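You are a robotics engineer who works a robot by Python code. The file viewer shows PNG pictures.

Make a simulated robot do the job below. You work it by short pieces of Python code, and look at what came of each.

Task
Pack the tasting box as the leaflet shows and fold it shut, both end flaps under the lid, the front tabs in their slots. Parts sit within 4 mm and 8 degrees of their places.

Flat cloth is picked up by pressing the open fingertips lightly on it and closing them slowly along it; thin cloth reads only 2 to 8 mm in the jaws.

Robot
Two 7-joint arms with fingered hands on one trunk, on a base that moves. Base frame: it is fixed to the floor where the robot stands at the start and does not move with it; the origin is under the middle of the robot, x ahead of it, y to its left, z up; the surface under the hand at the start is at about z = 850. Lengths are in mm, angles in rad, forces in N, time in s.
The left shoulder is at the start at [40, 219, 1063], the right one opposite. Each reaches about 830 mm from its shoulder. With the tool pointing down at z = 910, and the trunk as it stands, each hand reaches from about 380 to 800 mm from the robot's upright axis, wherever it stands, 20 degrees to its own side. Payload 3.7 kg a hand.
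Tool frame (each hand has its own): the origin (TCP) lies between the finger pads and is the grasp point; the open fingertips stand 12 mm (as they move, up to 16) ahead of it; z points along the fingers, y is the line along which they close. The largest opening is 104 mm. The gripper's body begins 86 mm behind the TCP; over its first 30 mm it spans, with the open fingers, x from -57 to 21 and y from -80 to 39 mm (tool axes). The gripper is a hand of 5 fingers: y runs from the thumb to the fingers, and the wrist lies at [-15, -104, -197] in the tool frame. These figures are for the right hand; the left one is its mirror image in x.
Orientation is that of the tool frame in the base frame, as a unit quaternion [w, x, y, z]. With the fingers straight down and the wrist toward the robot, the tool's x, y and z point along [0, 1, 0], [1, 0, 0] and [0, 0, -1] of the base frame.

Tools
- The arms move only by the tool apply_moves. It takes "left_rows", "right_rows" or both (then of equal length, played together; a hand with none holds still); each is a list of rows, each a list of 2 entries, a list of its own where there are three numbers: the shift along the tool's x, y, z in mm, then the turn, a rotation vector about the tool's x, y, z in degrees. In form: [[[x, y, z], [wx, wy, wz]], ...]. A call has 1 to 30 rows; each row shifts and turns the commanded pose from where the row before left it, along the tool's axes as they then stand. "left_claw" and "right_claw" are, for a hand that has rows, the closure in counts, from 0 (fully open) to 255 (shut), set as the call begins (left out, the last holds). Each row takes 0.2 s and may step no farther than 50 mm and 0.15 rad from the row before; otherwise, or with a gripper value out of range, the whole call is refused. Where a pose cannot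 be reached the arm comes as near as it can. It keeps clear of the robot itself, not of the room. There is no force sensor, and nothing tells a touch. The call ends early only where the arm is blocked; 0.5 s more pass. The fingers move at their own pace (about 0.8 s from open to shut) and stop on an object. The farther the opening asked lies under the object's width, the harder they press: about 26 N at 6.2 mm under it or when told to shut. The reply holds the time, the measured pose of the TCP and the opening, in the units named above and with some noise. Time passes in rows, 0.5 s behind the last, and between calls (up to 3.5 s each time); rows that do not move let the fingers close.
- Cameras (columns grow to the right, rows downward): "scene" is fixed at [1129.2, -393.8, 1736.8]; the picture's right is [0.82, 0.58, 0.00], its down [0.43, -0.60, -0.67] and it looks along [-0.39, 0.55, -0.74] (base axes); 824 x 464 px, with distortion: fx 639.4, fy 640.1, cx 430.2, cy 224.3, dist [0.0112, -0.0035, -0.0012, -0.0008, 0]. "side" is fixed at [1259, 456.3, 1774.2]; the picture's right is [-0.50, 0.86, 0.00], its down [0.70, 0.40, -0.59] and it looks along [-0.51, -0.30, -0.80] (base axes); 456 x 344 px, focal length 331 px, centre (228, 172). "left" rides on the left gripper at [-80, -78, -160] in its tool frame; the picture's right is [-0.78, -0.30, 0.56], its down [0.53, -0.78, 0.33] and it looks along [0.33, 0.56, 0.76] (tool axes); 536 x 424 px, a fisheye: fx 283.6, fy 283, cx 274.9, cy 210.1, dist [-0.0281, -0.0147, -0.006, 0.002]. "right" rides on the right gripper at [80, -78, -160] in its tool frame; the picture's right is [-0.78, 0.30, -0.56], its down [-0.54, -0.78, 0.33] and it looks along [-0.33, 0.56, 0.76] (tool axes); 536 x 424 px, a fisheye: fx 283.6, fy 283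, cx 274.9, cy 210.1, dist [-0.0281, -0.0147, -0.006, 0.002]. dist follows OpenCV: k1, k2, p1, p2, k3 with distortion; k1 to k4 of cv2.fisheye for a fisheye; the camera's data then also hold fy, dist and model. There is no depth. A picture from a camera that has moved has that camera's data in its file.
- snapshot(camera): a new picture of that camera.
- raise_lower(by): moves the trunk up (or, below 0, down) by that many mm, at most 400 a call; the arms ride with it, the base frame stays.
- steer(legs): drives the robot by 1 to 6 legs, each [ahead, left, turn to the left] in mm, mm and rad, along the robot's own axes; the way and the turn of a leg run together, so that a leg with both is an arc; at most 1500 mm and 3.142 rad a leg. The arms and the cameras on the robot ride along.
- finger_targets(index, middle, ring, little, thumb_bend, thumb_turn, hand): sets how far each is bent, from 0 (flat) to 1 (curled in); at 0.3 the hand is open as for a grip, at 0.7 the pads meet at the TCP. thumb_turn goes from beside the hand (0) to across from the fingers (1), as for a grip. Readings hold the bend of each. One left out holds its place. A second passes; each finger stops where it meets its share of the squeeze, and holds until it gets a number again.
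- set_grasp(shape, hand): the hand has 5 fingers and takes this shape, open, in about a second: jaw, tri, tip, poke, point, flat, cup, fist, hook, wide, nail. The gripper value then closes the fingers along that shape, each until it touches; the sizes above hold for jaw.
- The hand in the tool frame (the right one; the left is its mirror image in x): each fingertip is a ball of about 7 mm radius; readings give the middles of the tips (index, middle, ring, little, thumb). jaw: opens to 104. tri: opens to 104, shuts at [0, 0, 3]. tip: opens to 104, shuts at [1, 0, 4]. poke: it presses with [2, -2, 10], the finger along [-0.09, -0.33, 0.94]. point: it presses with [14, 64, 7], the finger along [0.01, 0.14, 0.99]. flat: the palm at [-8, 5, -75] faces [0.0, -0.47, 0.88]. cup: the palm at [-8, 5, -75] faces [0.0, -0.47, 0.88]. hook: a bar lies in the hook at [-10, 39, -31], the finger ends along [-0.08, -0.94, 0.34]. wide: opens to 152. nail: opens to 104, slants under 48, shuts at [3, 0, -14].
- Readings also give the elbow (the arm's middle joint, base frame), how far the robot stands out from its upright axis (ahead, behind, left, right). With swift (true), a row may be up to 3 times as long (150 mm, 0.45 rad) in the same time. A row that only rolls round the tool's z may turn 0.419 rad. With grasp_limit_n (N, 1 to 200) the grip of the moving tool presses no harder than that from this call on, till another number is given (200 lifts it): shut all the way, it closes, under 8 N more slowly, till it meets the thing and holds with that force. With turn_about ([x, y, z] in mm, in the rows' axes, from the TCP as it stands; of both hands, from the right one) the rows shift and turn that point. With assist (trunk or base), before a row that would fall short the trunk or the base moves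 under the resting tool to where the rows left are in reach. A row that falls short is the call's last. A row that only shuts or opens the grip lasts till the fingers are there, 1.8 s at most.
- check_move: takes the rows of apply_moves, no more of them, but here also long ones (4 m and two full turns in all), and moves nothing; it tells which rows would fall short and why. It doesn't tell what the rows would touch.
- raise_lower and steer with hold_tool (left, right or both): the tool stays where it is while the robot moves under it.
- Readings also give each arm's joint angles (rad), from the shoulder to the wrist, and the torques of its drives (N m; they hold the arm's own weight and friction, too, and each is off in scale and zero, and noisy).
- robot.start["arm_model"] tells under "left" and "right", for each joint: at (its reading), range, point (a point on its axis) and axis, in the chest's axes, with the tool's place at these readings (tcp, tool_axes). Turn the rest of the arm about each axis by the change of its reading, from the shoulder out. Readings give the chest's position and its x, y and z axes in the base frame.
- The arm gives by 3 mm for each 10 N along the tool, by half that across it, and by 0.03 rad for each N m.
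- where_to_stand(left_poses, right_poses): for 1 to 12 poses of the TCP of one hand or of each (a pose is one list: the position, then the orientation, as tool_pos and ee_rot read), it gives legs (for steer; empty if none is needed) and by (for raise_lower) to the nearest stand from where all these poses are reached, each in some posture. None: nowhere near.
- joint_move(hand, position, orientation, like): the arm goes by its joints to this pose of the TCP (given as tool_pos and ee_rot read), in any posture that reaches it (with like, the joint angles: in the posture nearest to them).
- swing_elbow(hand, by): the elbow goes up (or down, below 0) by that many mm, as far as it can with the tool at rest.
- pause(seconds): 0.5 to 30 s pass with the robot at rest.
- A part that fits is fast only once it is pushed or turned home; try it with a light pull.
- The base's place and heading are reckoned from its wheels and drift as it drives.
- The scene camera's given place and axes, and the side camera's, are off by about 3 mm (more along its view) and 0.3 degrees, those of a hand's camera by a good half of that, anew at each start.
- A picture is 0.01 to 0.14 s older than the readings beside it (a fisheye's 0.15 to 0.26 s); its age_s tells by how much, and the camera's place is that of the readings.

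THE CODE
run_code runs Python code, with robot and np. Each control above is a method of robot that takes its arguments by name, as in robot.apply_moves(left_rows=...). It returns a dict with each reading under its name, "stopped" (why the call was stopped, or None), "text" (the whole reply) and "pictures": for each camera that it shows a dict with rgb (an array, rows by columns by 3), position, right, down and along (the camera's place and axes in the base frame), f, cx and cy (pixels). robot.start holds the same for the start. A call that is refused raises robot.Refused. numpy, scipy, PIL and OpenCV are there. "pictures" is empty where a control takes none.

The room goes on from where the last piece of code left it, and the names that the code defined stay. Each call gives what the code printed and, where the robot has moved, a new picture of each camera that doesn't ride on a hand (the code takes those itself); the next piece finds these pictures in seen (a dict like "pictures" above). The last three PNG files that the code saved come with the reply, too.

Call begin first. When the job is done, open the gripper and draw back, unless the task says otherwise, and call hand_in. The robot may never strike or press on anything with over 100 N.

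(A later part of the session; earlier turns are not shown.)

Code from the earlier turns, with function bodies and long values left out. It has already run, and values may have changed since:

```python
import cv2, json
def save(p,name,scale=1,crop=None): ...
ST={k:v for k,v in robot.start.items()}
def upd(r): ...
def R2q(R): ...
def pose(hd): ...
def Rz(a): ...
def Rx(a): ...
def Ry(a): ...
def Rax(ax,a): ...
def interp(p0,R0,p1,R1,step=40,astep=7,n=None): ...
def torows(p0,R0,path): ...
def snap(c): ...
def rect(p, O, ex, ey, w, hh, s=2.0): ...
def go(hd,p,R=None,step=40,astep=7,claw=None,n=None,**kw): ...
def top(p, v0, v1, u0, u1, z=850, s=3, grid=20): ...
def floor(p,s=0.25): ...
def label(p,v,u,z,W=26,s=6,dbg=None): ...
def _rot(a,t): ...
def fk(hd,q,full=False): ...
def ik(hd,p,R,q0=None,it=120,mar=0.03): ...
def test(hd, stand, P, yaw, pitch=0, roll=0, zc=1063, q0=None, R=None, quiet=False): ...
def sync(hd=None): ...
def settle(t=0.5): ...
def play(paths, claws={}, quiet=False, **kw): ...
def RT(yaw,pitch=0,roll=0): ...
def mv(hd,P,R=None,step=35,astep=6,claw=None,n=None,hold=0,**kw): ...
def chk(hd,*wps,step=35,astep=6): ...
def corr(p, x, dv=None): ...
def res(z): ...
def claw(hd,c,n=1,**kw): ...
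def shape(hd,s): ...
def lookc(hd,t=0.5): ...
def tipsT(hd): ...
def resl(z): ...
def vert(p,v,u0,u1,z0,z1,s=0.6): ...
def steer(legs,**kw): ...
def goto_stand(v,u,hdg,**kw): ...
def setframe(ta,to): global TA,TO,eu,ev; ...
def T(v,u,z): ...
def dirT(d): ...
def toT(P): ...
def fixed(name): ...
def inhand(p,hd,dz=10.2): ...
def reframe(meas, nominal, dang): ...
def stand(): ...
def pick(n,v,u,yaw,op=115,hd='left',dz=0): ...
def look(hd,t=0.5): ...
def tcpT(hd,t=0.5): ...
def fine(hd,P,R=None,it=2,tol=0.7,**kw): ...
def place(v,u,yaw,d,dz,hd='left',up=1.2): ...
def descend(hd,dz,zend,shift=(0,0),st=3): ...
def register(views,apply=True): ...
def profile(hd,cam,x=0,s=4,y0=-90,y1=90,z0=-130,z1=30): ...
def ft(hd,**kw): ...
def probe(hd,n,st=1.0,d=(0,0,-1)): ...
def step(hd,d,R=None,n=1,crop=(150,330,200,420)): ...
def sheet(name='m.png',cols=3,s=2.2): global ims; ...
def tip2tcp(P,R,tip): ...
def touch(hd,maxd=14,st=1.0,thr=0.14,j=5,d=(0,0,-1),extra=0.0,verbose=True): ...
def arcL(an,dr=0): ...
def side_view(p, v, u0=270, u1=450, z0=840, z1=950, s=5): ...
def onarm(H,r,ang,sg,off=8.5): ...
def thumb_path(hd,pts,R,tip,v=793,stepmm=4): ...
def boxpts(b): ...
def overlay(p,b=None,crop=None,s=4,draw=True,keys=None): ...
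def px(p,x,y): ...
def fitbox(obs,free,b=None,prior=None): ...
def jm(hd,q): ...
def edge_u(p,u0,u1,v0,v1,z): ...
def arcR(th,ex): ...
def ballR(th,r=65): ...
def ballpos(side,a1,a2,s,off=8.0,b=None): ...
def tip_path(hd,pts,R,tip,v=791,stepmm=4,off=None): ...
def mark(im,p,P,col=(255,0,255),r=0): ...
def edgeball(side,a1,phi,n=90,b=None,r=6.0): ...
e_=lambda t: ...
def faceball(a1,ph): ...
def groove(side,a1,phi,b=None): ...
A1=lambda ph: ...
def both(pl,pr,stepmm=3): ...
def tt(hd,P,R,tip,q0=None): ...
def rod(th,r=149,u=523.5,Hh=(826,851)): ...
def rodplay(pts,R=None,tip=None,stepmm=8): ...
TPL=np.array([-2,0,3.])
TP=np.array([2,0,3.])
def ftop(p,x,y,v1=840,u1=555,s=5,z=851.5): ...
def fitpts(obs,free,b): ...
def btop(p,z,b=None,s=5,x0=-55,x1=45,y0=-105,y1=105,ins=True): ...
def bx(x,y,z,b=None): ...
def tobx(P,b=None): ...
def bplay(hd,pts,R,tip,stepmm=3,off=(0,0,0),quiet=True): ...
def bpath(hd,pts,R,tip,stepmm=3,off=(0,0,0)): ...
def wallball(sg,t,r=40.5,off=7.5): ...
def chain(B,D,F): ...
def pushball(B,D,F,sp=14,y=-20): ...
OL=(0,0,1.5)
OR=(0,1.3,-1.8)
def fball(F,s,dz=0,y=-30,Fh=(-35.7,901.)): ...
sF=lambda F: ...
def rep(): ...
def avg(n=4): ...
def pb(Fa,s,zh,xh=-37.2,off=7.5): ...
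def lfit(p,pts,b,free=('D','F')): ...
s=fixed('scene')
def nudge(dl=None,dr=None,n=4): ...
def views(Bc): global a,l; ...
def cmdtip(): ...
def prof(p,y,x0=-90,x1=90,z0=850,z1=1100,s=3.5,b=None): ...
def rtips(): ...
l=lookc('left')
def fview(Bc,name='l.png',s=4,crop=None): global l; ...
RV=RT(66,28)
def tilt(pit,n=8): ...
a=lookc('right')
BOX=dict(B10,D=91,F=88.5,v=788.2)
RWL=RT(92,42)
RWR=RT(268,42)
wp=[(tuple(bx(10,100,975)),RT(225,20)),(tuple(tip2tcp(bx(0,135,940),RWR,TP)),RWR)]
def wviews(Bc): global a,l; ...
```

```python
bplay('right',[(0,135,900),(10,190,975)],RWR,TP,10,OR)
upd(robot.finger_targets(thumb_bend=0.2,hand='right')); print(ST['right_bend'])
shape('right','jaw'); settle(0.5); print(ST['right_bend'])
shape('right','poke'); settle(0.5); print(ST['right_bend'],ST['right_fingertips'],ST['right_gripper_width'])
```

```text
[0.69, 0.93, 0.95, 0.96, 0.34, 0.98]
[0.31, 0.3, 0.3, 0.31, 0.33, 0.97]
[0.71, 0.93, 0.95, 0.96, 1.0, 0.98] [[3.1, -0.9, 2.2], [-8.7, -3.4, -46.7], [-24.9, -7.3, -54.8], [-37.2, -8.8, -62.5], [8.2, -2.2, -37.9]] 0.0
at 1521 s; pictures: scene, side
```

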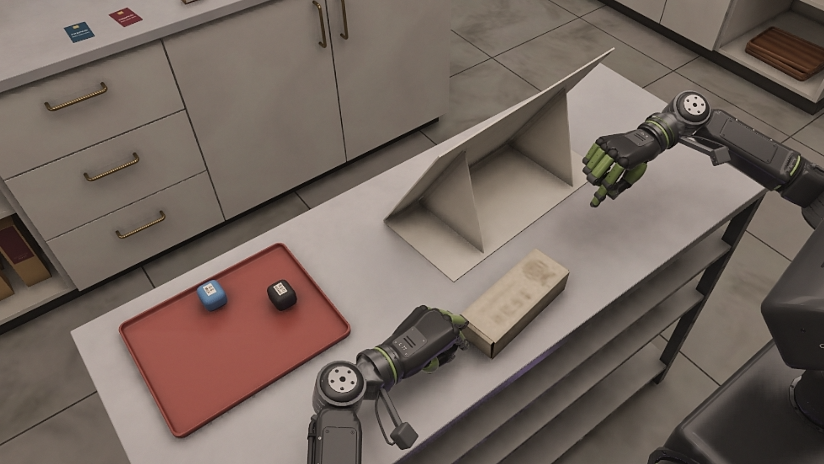

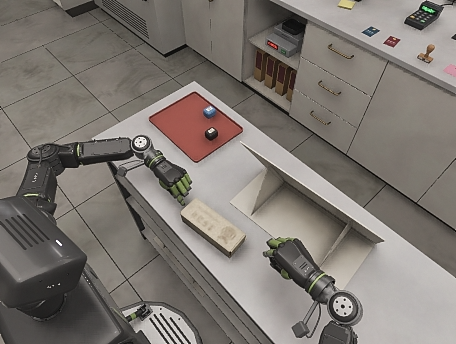

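```python
bplay('right',[(0,135,900),(0,122,883)],RWR,TP,10,OR); settle(0.5); rep(); print(ST['right_fingertips'][0])
def walls(tl,tr,r=31,step=1.5):
    play({'left':bpath('left',[wallball(-1,tl,r)],RWL,TPL,step,OL),'right':bpath('right',[wallball(1,tr,r)],RWR,TP,step,OR)},quiet=True); settle(0.5); rep()
walls(72,72,step=3); walls(88,88,step=1)
wviews(dict(BOX,L1=88,R1=88))
```

```text
left [   1.  -123.9  884.1] [ 8.97  5.98  6.9   1.41  0.93  0.16 -0.05] | right [  0.2 119.9 881.3] [11.09  2.77 11.17  5.78  1.3   0.49  0.25] | 
[2.2, -0.2, 3.3]
left [   3.3 -115.3  881. ] [ 9.09  6.49  6.86  1.45  0.94  0.13 -0.06] | right [  0.  108.8 874.9] [10.68  2.19 10.79  5.83  1.26  0.51  0.25] | 
left [   2.6 -107.3  881.2] [ 9.15  5.33  7.06  1.76  1.1   0.3  -0.06] | right [  2.5 105.1 876.1] [11.01  1.15 10.97  6.62  1.59  0.47  0.36] | 
crop (216, 151, 363, 327) 4
crop (216, 151, 363, 327) 4
crop (171, 123, 327, 314) 4
crop (171, 123, 327, 314) 4
at 1530 s; pictures: scene, side, l.png, a.png
```

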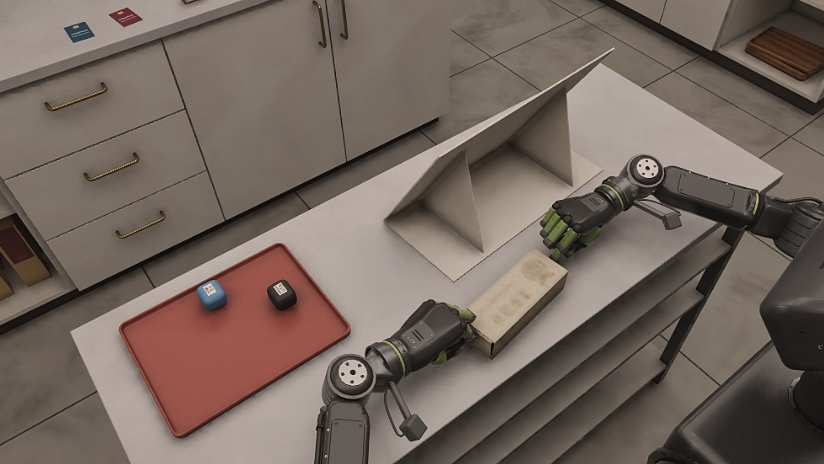

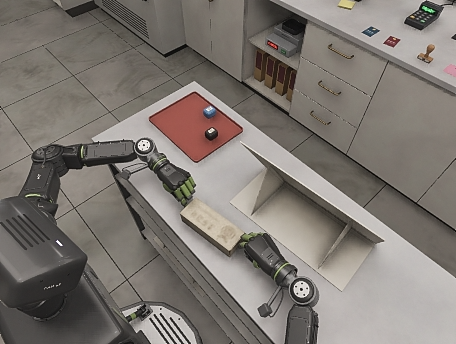

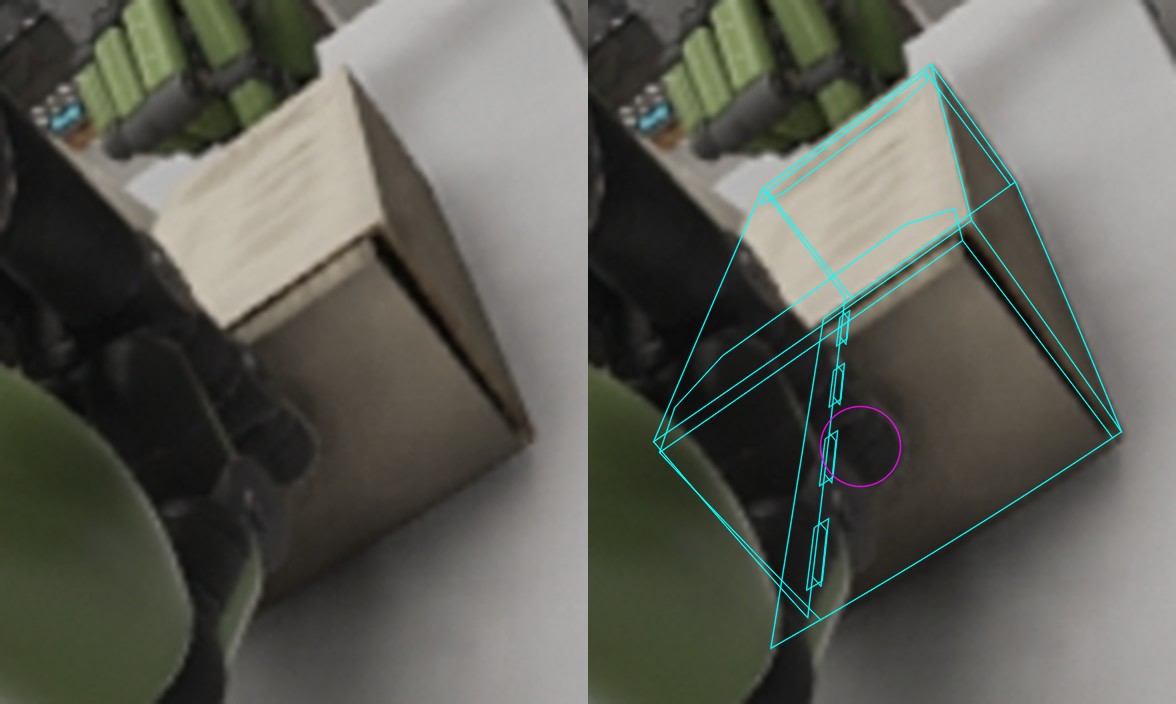

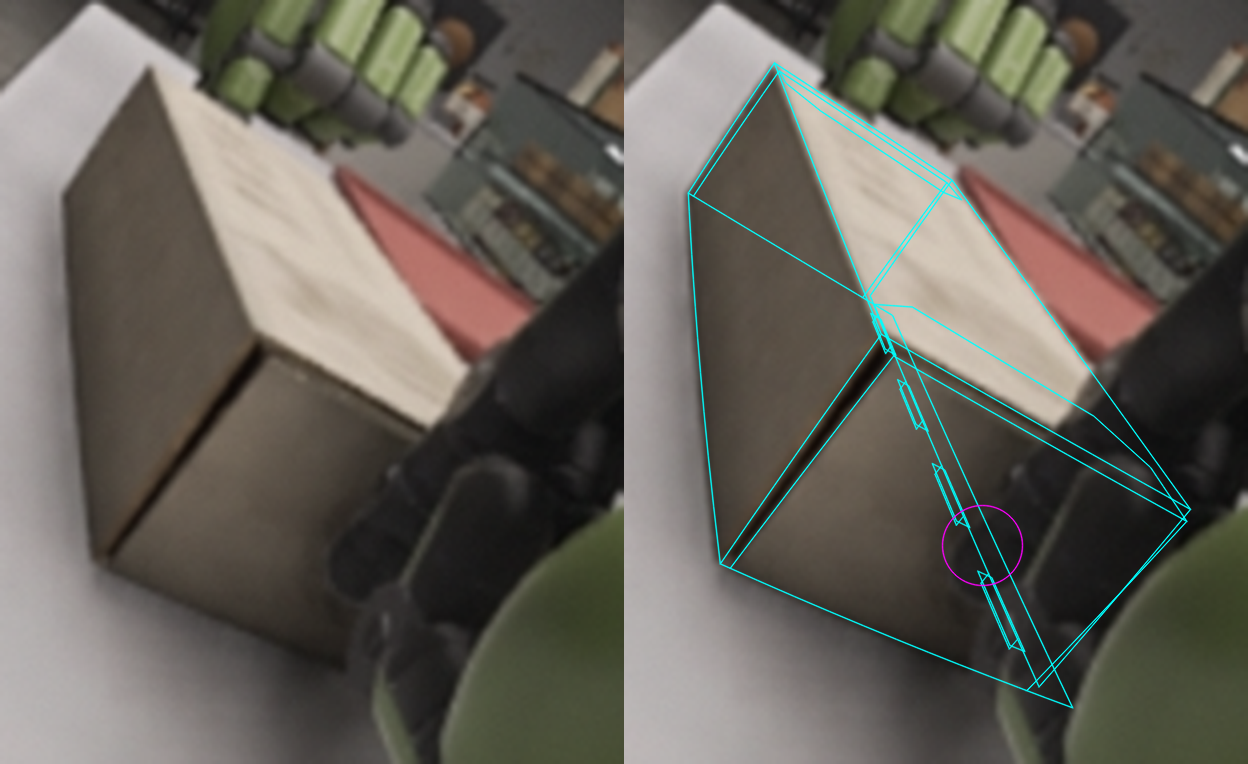

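```python
walls(96,92,step=0.8)
wviews(dict(BOX,L1=91,R1=92)); print(ST['left_fingertips'][0],ST['right_fingertips'][0])
```

```text
left [   0.7 -101.5  884.2] [ 9.54  4.49  6.94  1.88  0.97  0.31 -0.06] | right [ -0.  102.  878.2] [10.72  0.81 10.41  6.38  1.42  0.52  0.26] | 
crop (217, 153, 366, 332) 4
crop (217, 153, 366, 332) 4
crop (171, 124, 327, 318) 4
crop (171, 124, 327, 318) 4
[-1.9, -1.0, 2.8] [1.3, 2.3, 3.8]
at 1534 s; pictures: scene, side, l.png, a.png
```

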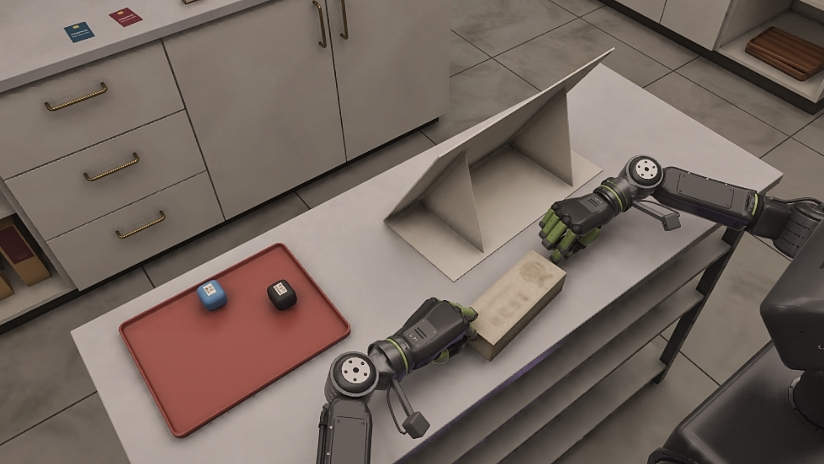

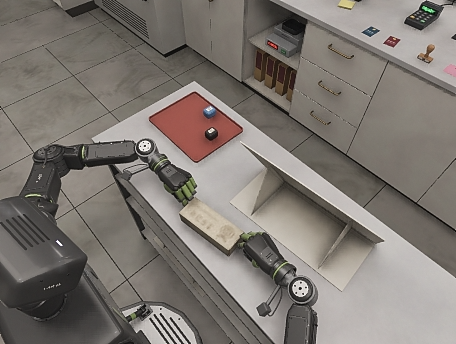

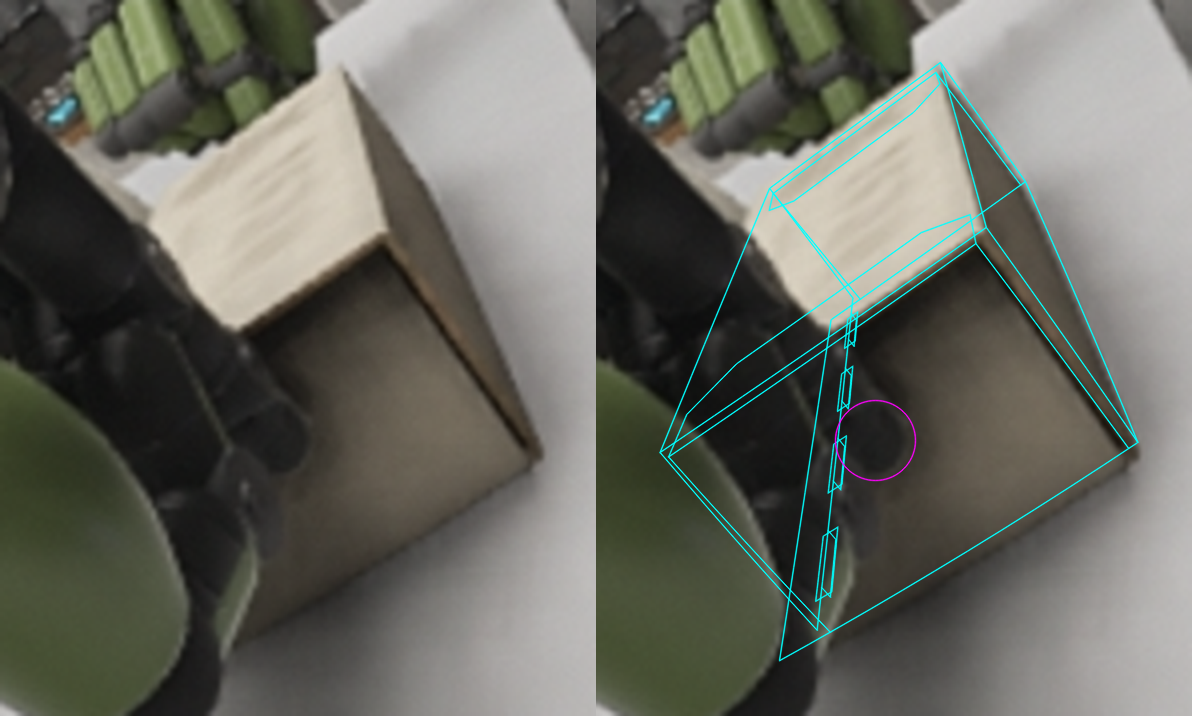

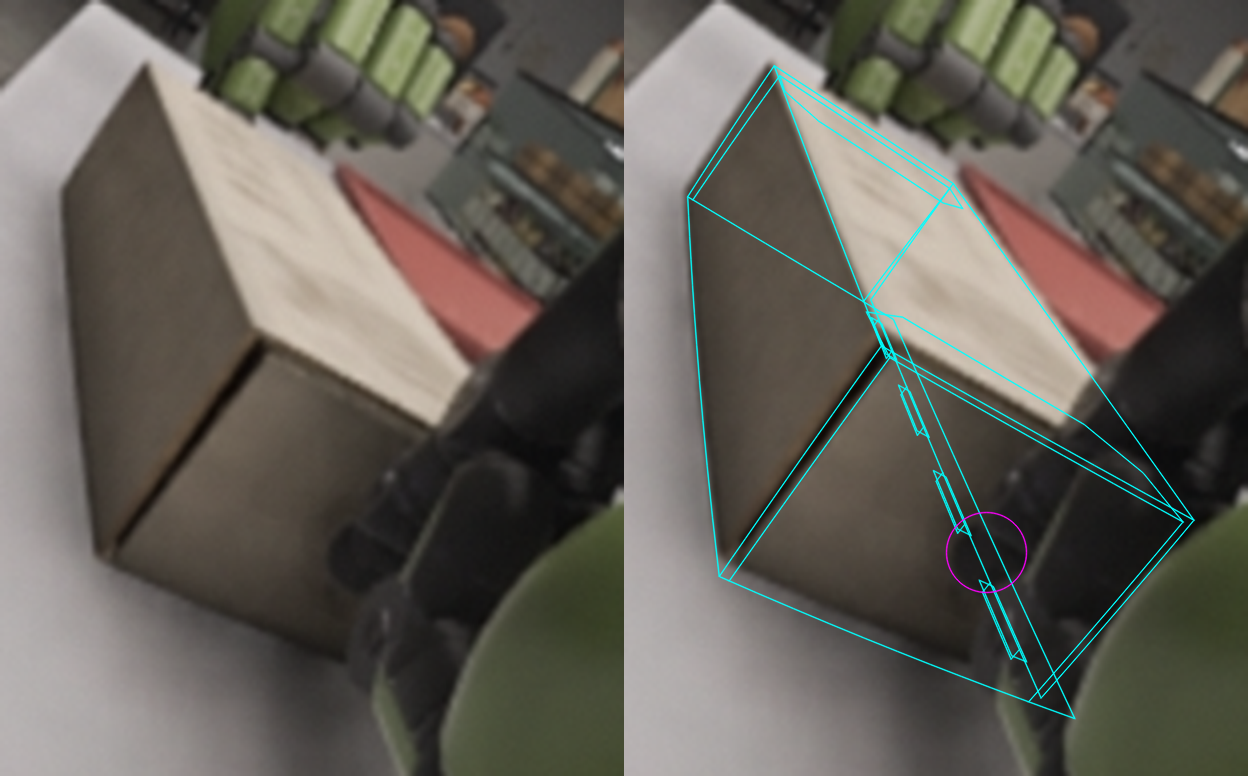

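```python
lpush=l
play({'left':bpath('left',[(0,-112,882),(0,-128,885)],RWL,TPL,2,OL),'right':bpath('right',[(0,110,882),(0,126,885)],RWR,TP,2,OR)},quiet=True); settle(3)
Bc=dict(BOX,L1=90,R1=89,u=BOX['u']-2.5,v=BOX['v']+0.8)
wviews(Bc)
save(np.hstack([overlay(lpush,dict(Bc,L1=98),(260,185,366,300),6,draw=False),overlay(lpush,dict(Bc,L1=98),(260,185,366,300),6)]),'p.png')
```

```text
crop (225, 151, 363, 316) 4
crop (225, 151, 363, 316) 4
crop (169, 122, 311, 300) 4
crop (169, 122, 311, 300) 4
crop (260, 185, 366, 300) 6
crop (260, 185, 366, 300) 6
at 1541 s; pictures: scene, side, l.png, a.png, p.png
```

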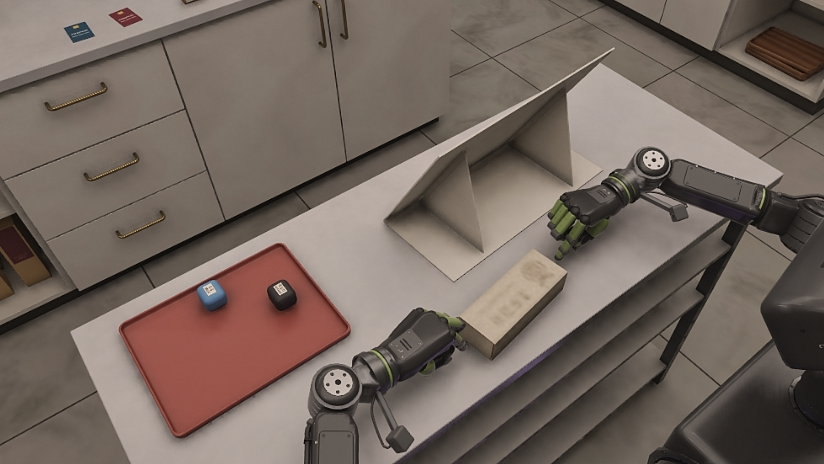

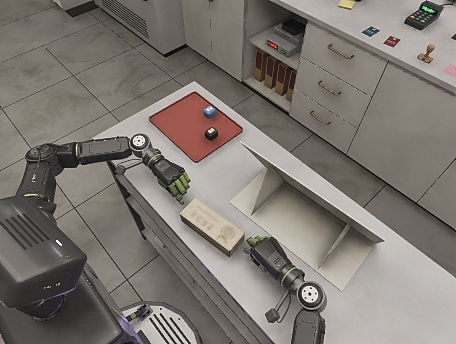

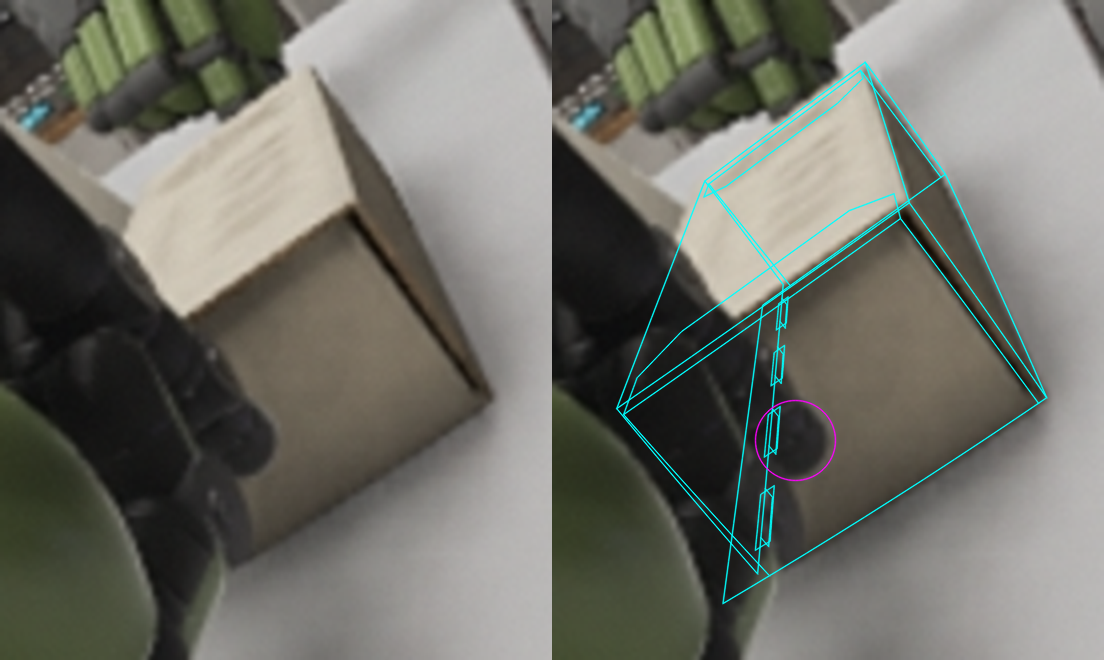

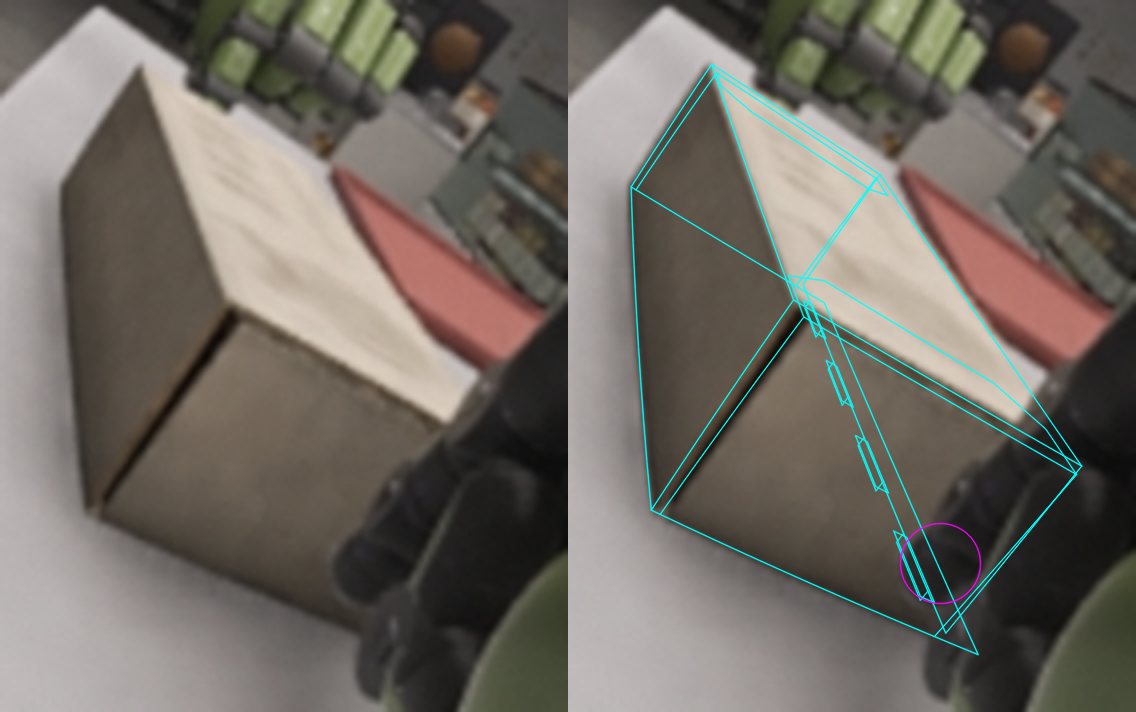

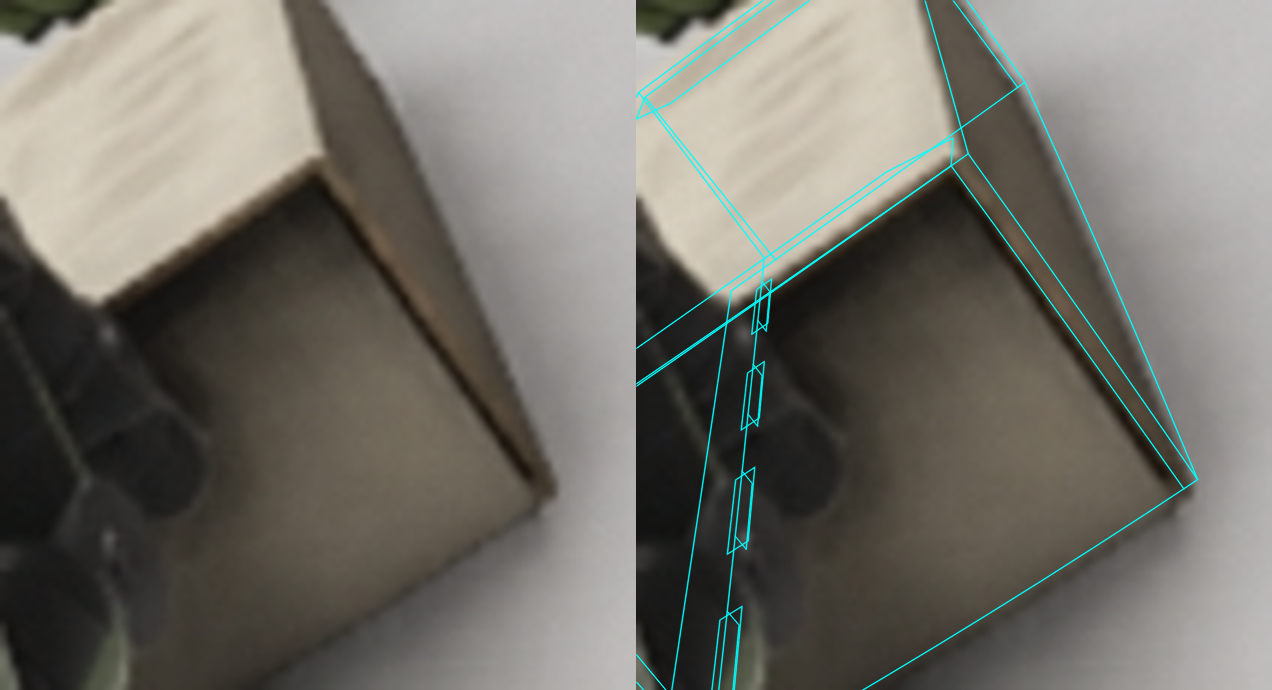

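```python
BOX=dict(Bc)
bplay('left',[(0,-135,920)],RWL,TPL,8,OL); mv('left',(750,300,925),RT(80,35),step=15,astep=4); mv('left',(708,320,905),RV,step=12,astep=4)
bplay('right',[(0,135,925)],RWR,TP,8,OR)
PR_,RR_=(730,570,925),RT(290,12)
tt('right',PR_,RR_,(0,0,0)); chk('right',(PR_,RR_))
mv('right',PR_,RR_,step=12,astep=4); settle(0.5)
fview(BOX,'l.png',s=4.5)
a=lookc('right'); save(np.hstack([overlay(a,BOX,None,4,draw=False),overlay(a,BOX,None,4)]),'a.png')
```

```text
left T [750.  302.2 924.6] err [ 0.   2.2 -0.4] aerr [ 0.1 -0.1 -0.2] w 0.0
left T [708.4 321.5 905.7] err [0.4 1.5 0.7] aerr [-0.1  0.2  0.1] w 0.0
right (730, 570, 925) OK [ 1.34  0.59 -1.05  1.27  2.09 -1.6  -1.18] mg 0.41 wrist [ 667.  699. 1096.] cam [ 768.  700. 1065.]
every row is in reach
right T [731.1 565.9 923.6] err [ 1.1 -4.1 -1.4] aerr [ 0.1 -0.2  0.1] w 0.0
crop (231, 120, 415, 260) 4.5
crop (231, 120, 415, 260) 4.5
crop (160, 95, 327, 284) 4
crop (160, 95, 327, 284) 4
at 1551 s; pictures: scene, side, l.png, a.png
```

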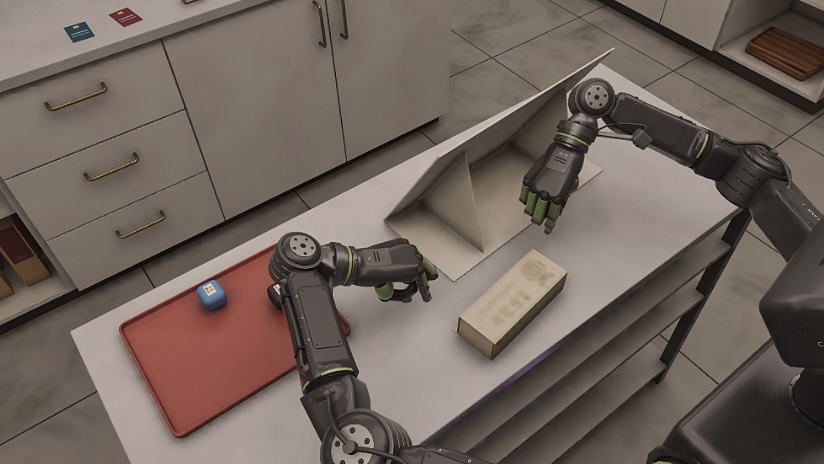

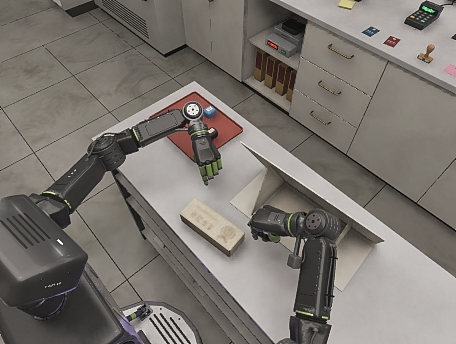

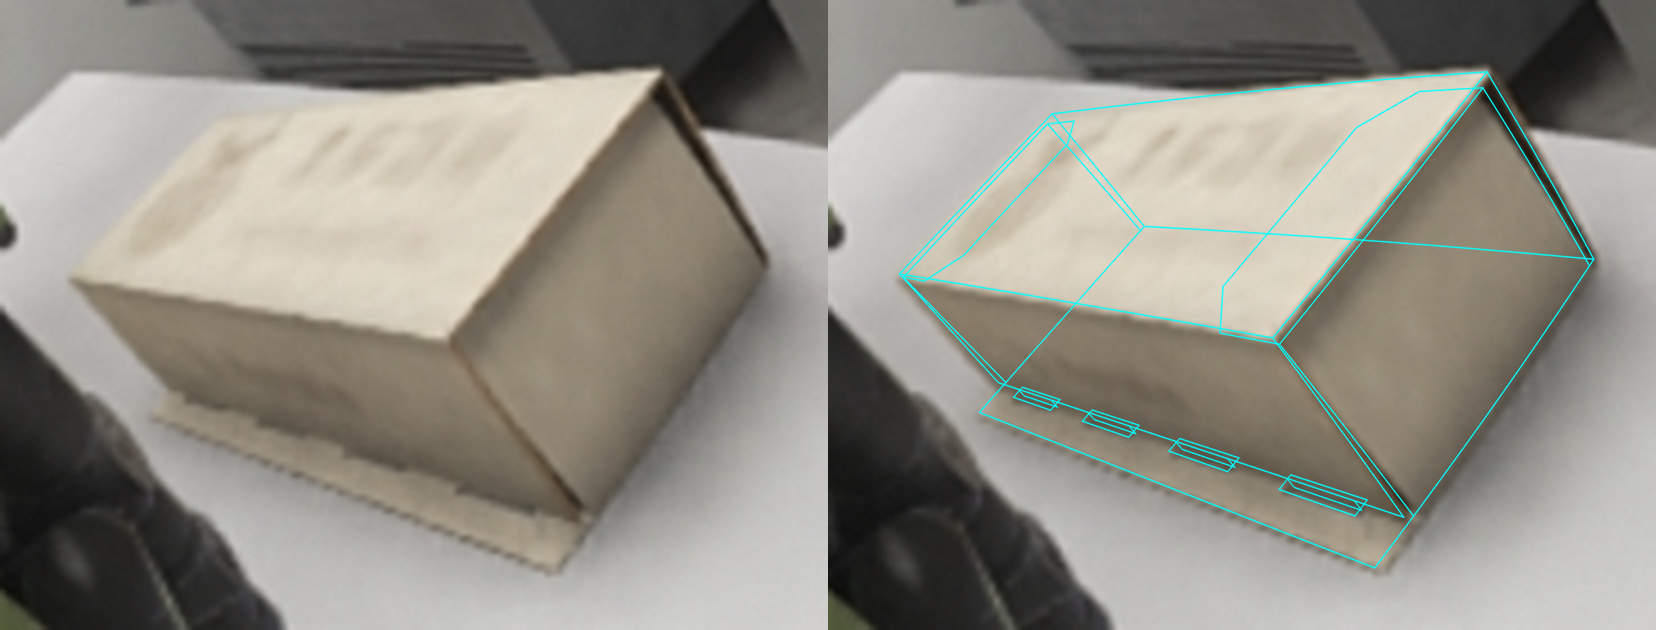

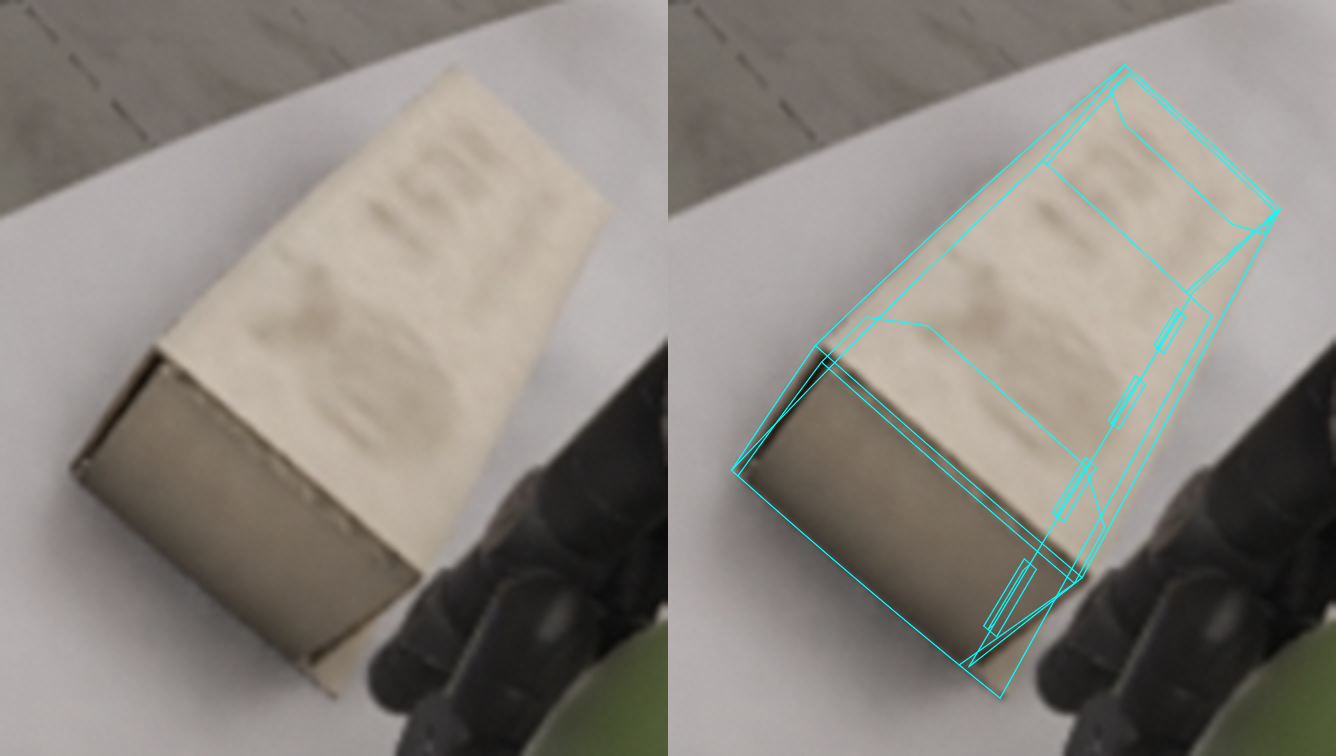

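```python
s_before=s
mv('right',(790,610,935),RT(275,20),step=12,astep=4)
mv('right',(830,680,990),RT(245,20),step=20,astep=5); settle(0.5)
s2=fixed('scene')
A=np.asarray(s_before['rgb']).astype(np.uint8); Bm=np.asarray(s2['rgb']).astype(np.uint8)
def shift(box):
    x0,y0,x1,y1=box; g=lambda I:np.float32(cv2.cvtColor(I[y0:y1,x0:x1],cv2.COLOR_RGB2GRAY))
    w=cv2.createHanningWindow((x1-x0,y1-y0),cv2.CV_32F); return np.round(cv2.phaseCorrelate(g(A),g(Bm),w)[0],2)
print('leaflet top',shift((585,30,635,80)),'leaflet left',shift((365,170,445,235)),'sweets',shift((185,265,310,320)))
save(np.hstack([A[20:380,360:660],Bm[20:380,360:660]]),'s.png',2.5)
```

```text
right T [790.5 608.8 932.5] err [ 0.5 -1.2 -2.5] aerr [-0.1 -0.4 -0.1] w 0.0
right T [830.8 675.7 989.1] err [ 0.8 -4.3 -0.9] aerr [ 0.  -0.2  0.1] w 0.0
leaflet top [0.15 0.  ] leaflet left [-0.04 -0.05] sweets [0.26 0.33]
at 1555 s; pictures: scene, side, s.png
```

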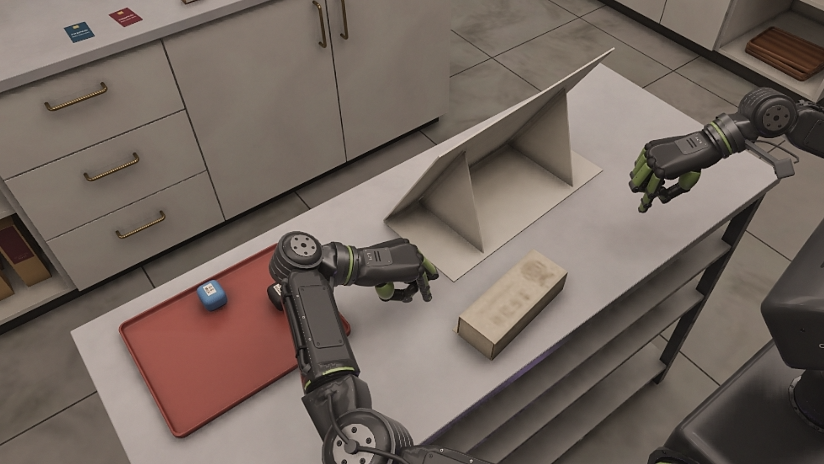

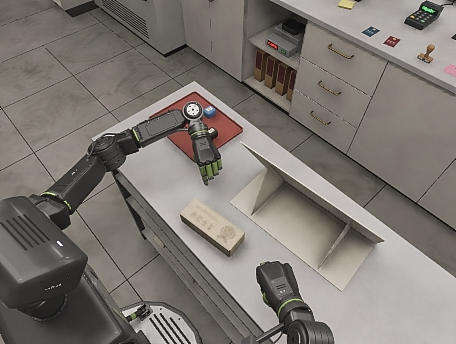

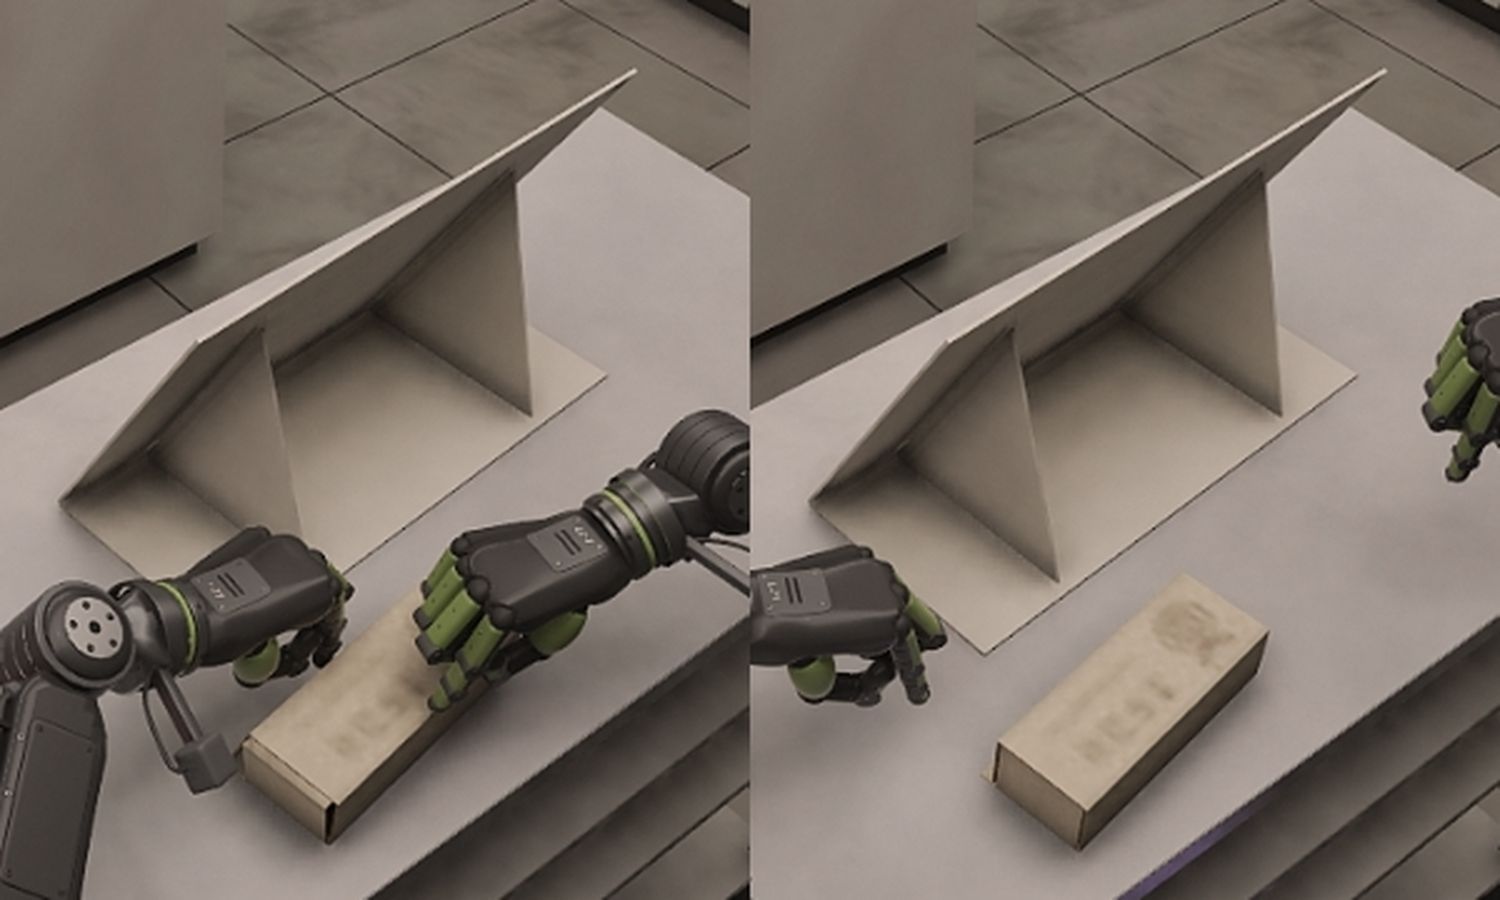

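```python
l0=lookc('left'); settle(30); settle(30); l=lookc('left')
cr=(270,120,420,262)
save(np.hstack([overlay(l0,BOX,cr,5.5,draw=False),overlay(l,BOX,cr,5.5,draw=False)]),'l.png')
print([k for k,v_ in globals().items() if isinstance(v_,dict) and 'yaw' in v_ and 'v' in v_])
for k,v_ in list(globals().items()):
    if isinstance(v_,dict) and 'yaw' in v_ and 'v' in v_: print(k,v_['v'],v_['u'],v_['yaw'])
s0=dict(robot.start['pictures']['scene'])
save(np.hstack([np.asarray(s0['rgb'])[200:400,400:640],np.asarray(fixed('scene')['rgb'])[200:400,400:640]]),'s.png',3)
```

```text
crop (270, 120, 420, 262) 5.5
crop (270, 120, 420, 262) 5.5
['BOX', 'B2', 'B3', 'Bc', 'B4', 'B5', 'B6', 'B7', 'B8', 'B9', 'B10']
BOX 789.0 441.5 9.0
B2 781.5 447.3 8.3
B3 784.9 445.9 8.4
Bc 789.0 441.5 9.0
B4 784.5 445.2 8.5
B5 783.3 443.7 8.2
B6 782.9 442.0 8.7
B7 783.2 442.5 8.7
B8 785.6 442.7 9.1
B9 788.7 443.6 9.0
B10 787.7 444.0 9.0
at 1616 s; pictures: scene, side, l.png, s.png
```

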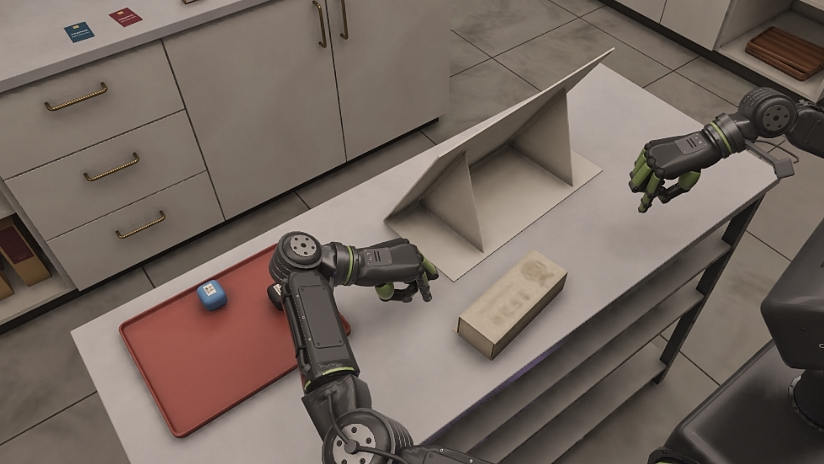

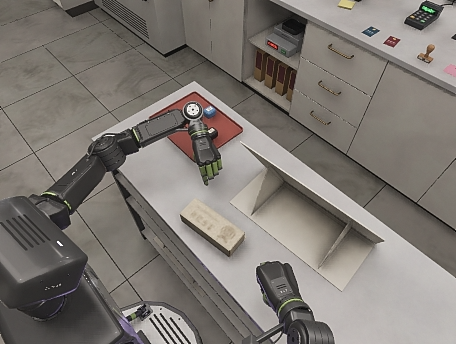

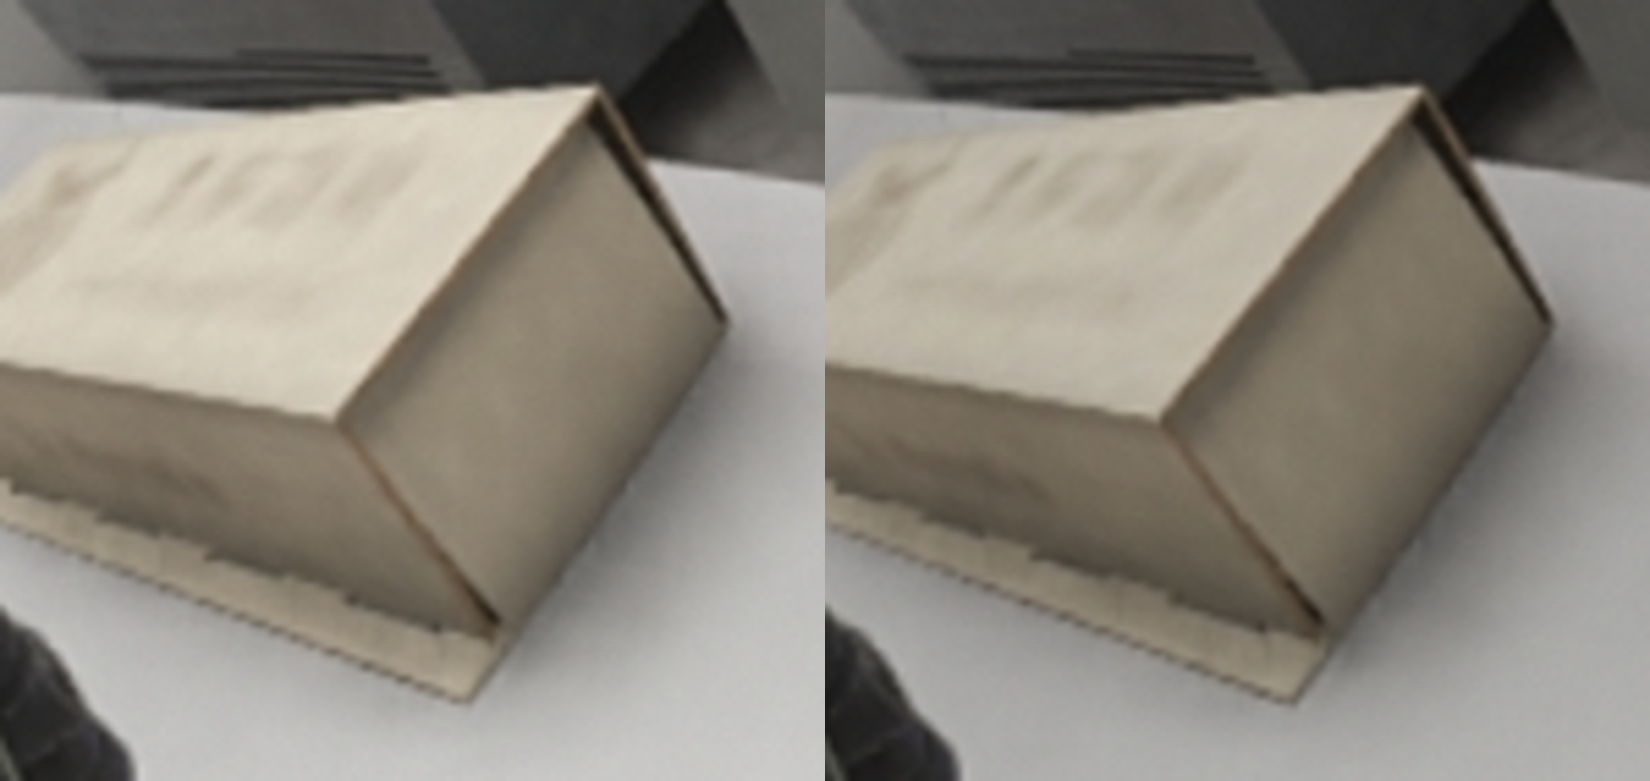

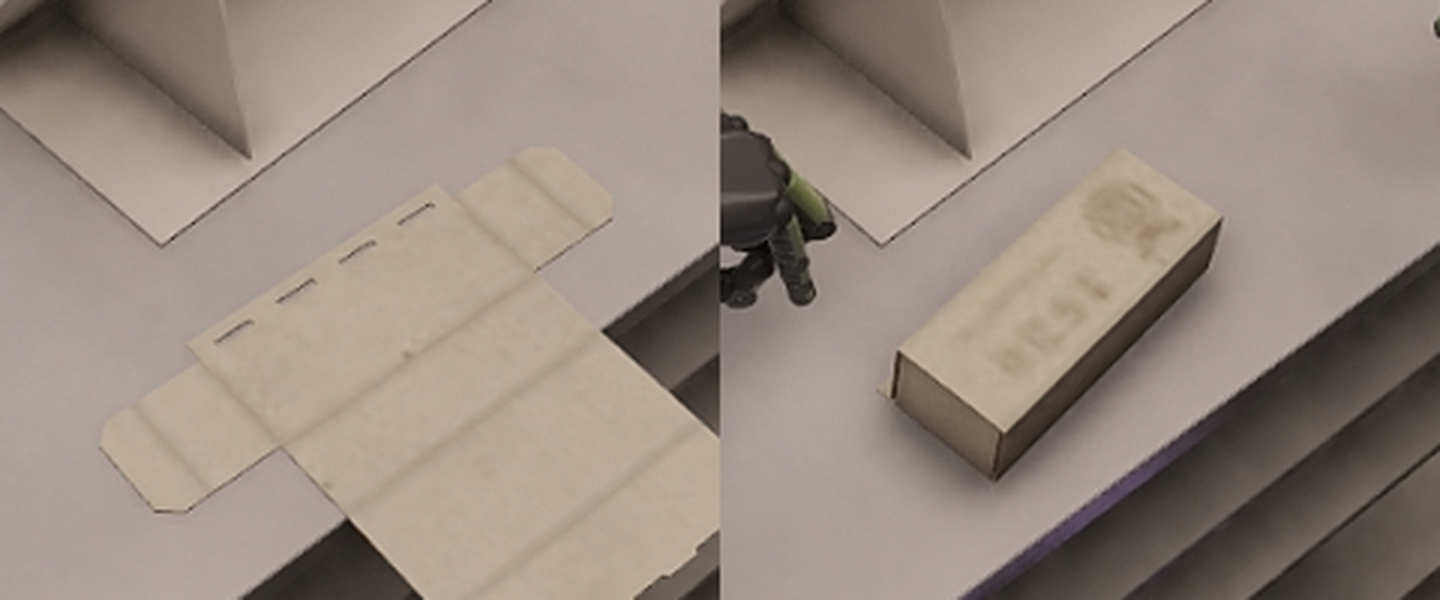

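```python
obs=[(l,'fL',469,701),(l,'bL',727,324),(l,'BL',597,86),(l,'DL',336,422),(l,'FL',490,636),(l,'L1b',586,119),(l,'L0f',505,630)]
BF=fitbox(obs,['v','u','B','D','F','L1'],BOX); print(chain(BF['B'],BF['D'],BF['F']))
sc=fixed('scene'); sc['crop']=((400,200,640,400),3)
b0=fitbox([(sc,'fL',188,345),(sc,'bL',281,445),(sc,'fR',437,184),(sc,'bR',534,271)],['v','u','yaw'],BOX)
b1=fitbox([(sc,'fL',157,391),(sc,'bL',276,480),(sc,'bR',489,266)],['v','u','yaw'],BOX)
print('net shift',np.hypot(b1['v']-b0['v'],b1['u']-b0['u']).round(1),'turn',round(b1['yaw']-b0['yaw'],1))
chk('left',((740,290,960),RT(80,25)),((830,220,1010),RT(120,20)))
chk('right',((840,700,1015),RT(235,20)))
mv('left',(740,290,960),RT(80,25),step=15,astep=4); mv('left',(830,220,1010),RT(120,20),step=20,astep=5)
mv('right',(840,700,1015),RT(235,20),step=20,astep=5)
for hd in('left','right'): shape(hd,'jaw'); claw(hd,0,2)
settle(1); print(ST['left_gripper_width'],ST['right_gripper_width'])
sd=fixed('side'); s2=fixed('scene')
save(s2,'s.png',6,(440,235,590,370)); save(sd,'sd.png',8,(165,180,265,270))
```

```text
{'v': 789.0, 'u': 439.8, 'yaw': 9.0, 'L1': 92.4, 'L2': 90, 'R1': 89, 'R2': 91, 'B': 89.0, 'D': 90.7, 'F': 88.4} res [-1.7 -0.1  0.3 -0.7  0.2  0.7 -0.3 -0.7  0.7  0.6 -0.2 -1.7  0.4  1.2]
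(array([ 37.17, 900.99]), array([-34.83, 901.37]), array([-36.53, 849.9 ]))
{'v': 793.4, 'u': 463.8, 'yaw': -0.2, 'L1': 90, 'L2': 90, 'R1': 89, 'R2': 91, 'B': 88.7, 'D': 91, 'F': 88.5} res [-1.3 -0.8  0.6  1.  -0.5 -1.   1.2  0.4]
{'v': 790.5, 'u': 440.0, 'yaw': 9.9, 'L1': 90, 'L2': 90, 'R1': 89, 'R2': 91, 'B': 88.7, 'D': 91, 'F': 88.5} res [ 0.  -0.6  0.1  0.7 -0.1 -0.1]
net shift 24.0 turn 10.1
every row is in reach
every row is in reach
left T [741.8 288.  960.5] err [ 1.8 -2.   0.5] aerr [ 0.   0.3 -0.1] w 0.0
left T [ 832.2  218.6 1010.4] err [ 2.2 -1.4  0.4] aerr [ 0.1  0.3 -0.2] w 0.0
right T [ 840.4  695.1 1013.7] err [ 0.4 -4.9 -1.3] aerr [-0.1  0.   0.2] w 0.0
97.1 97.6
at 1626 s; pictures: scene, side, s.png, sd.png
```

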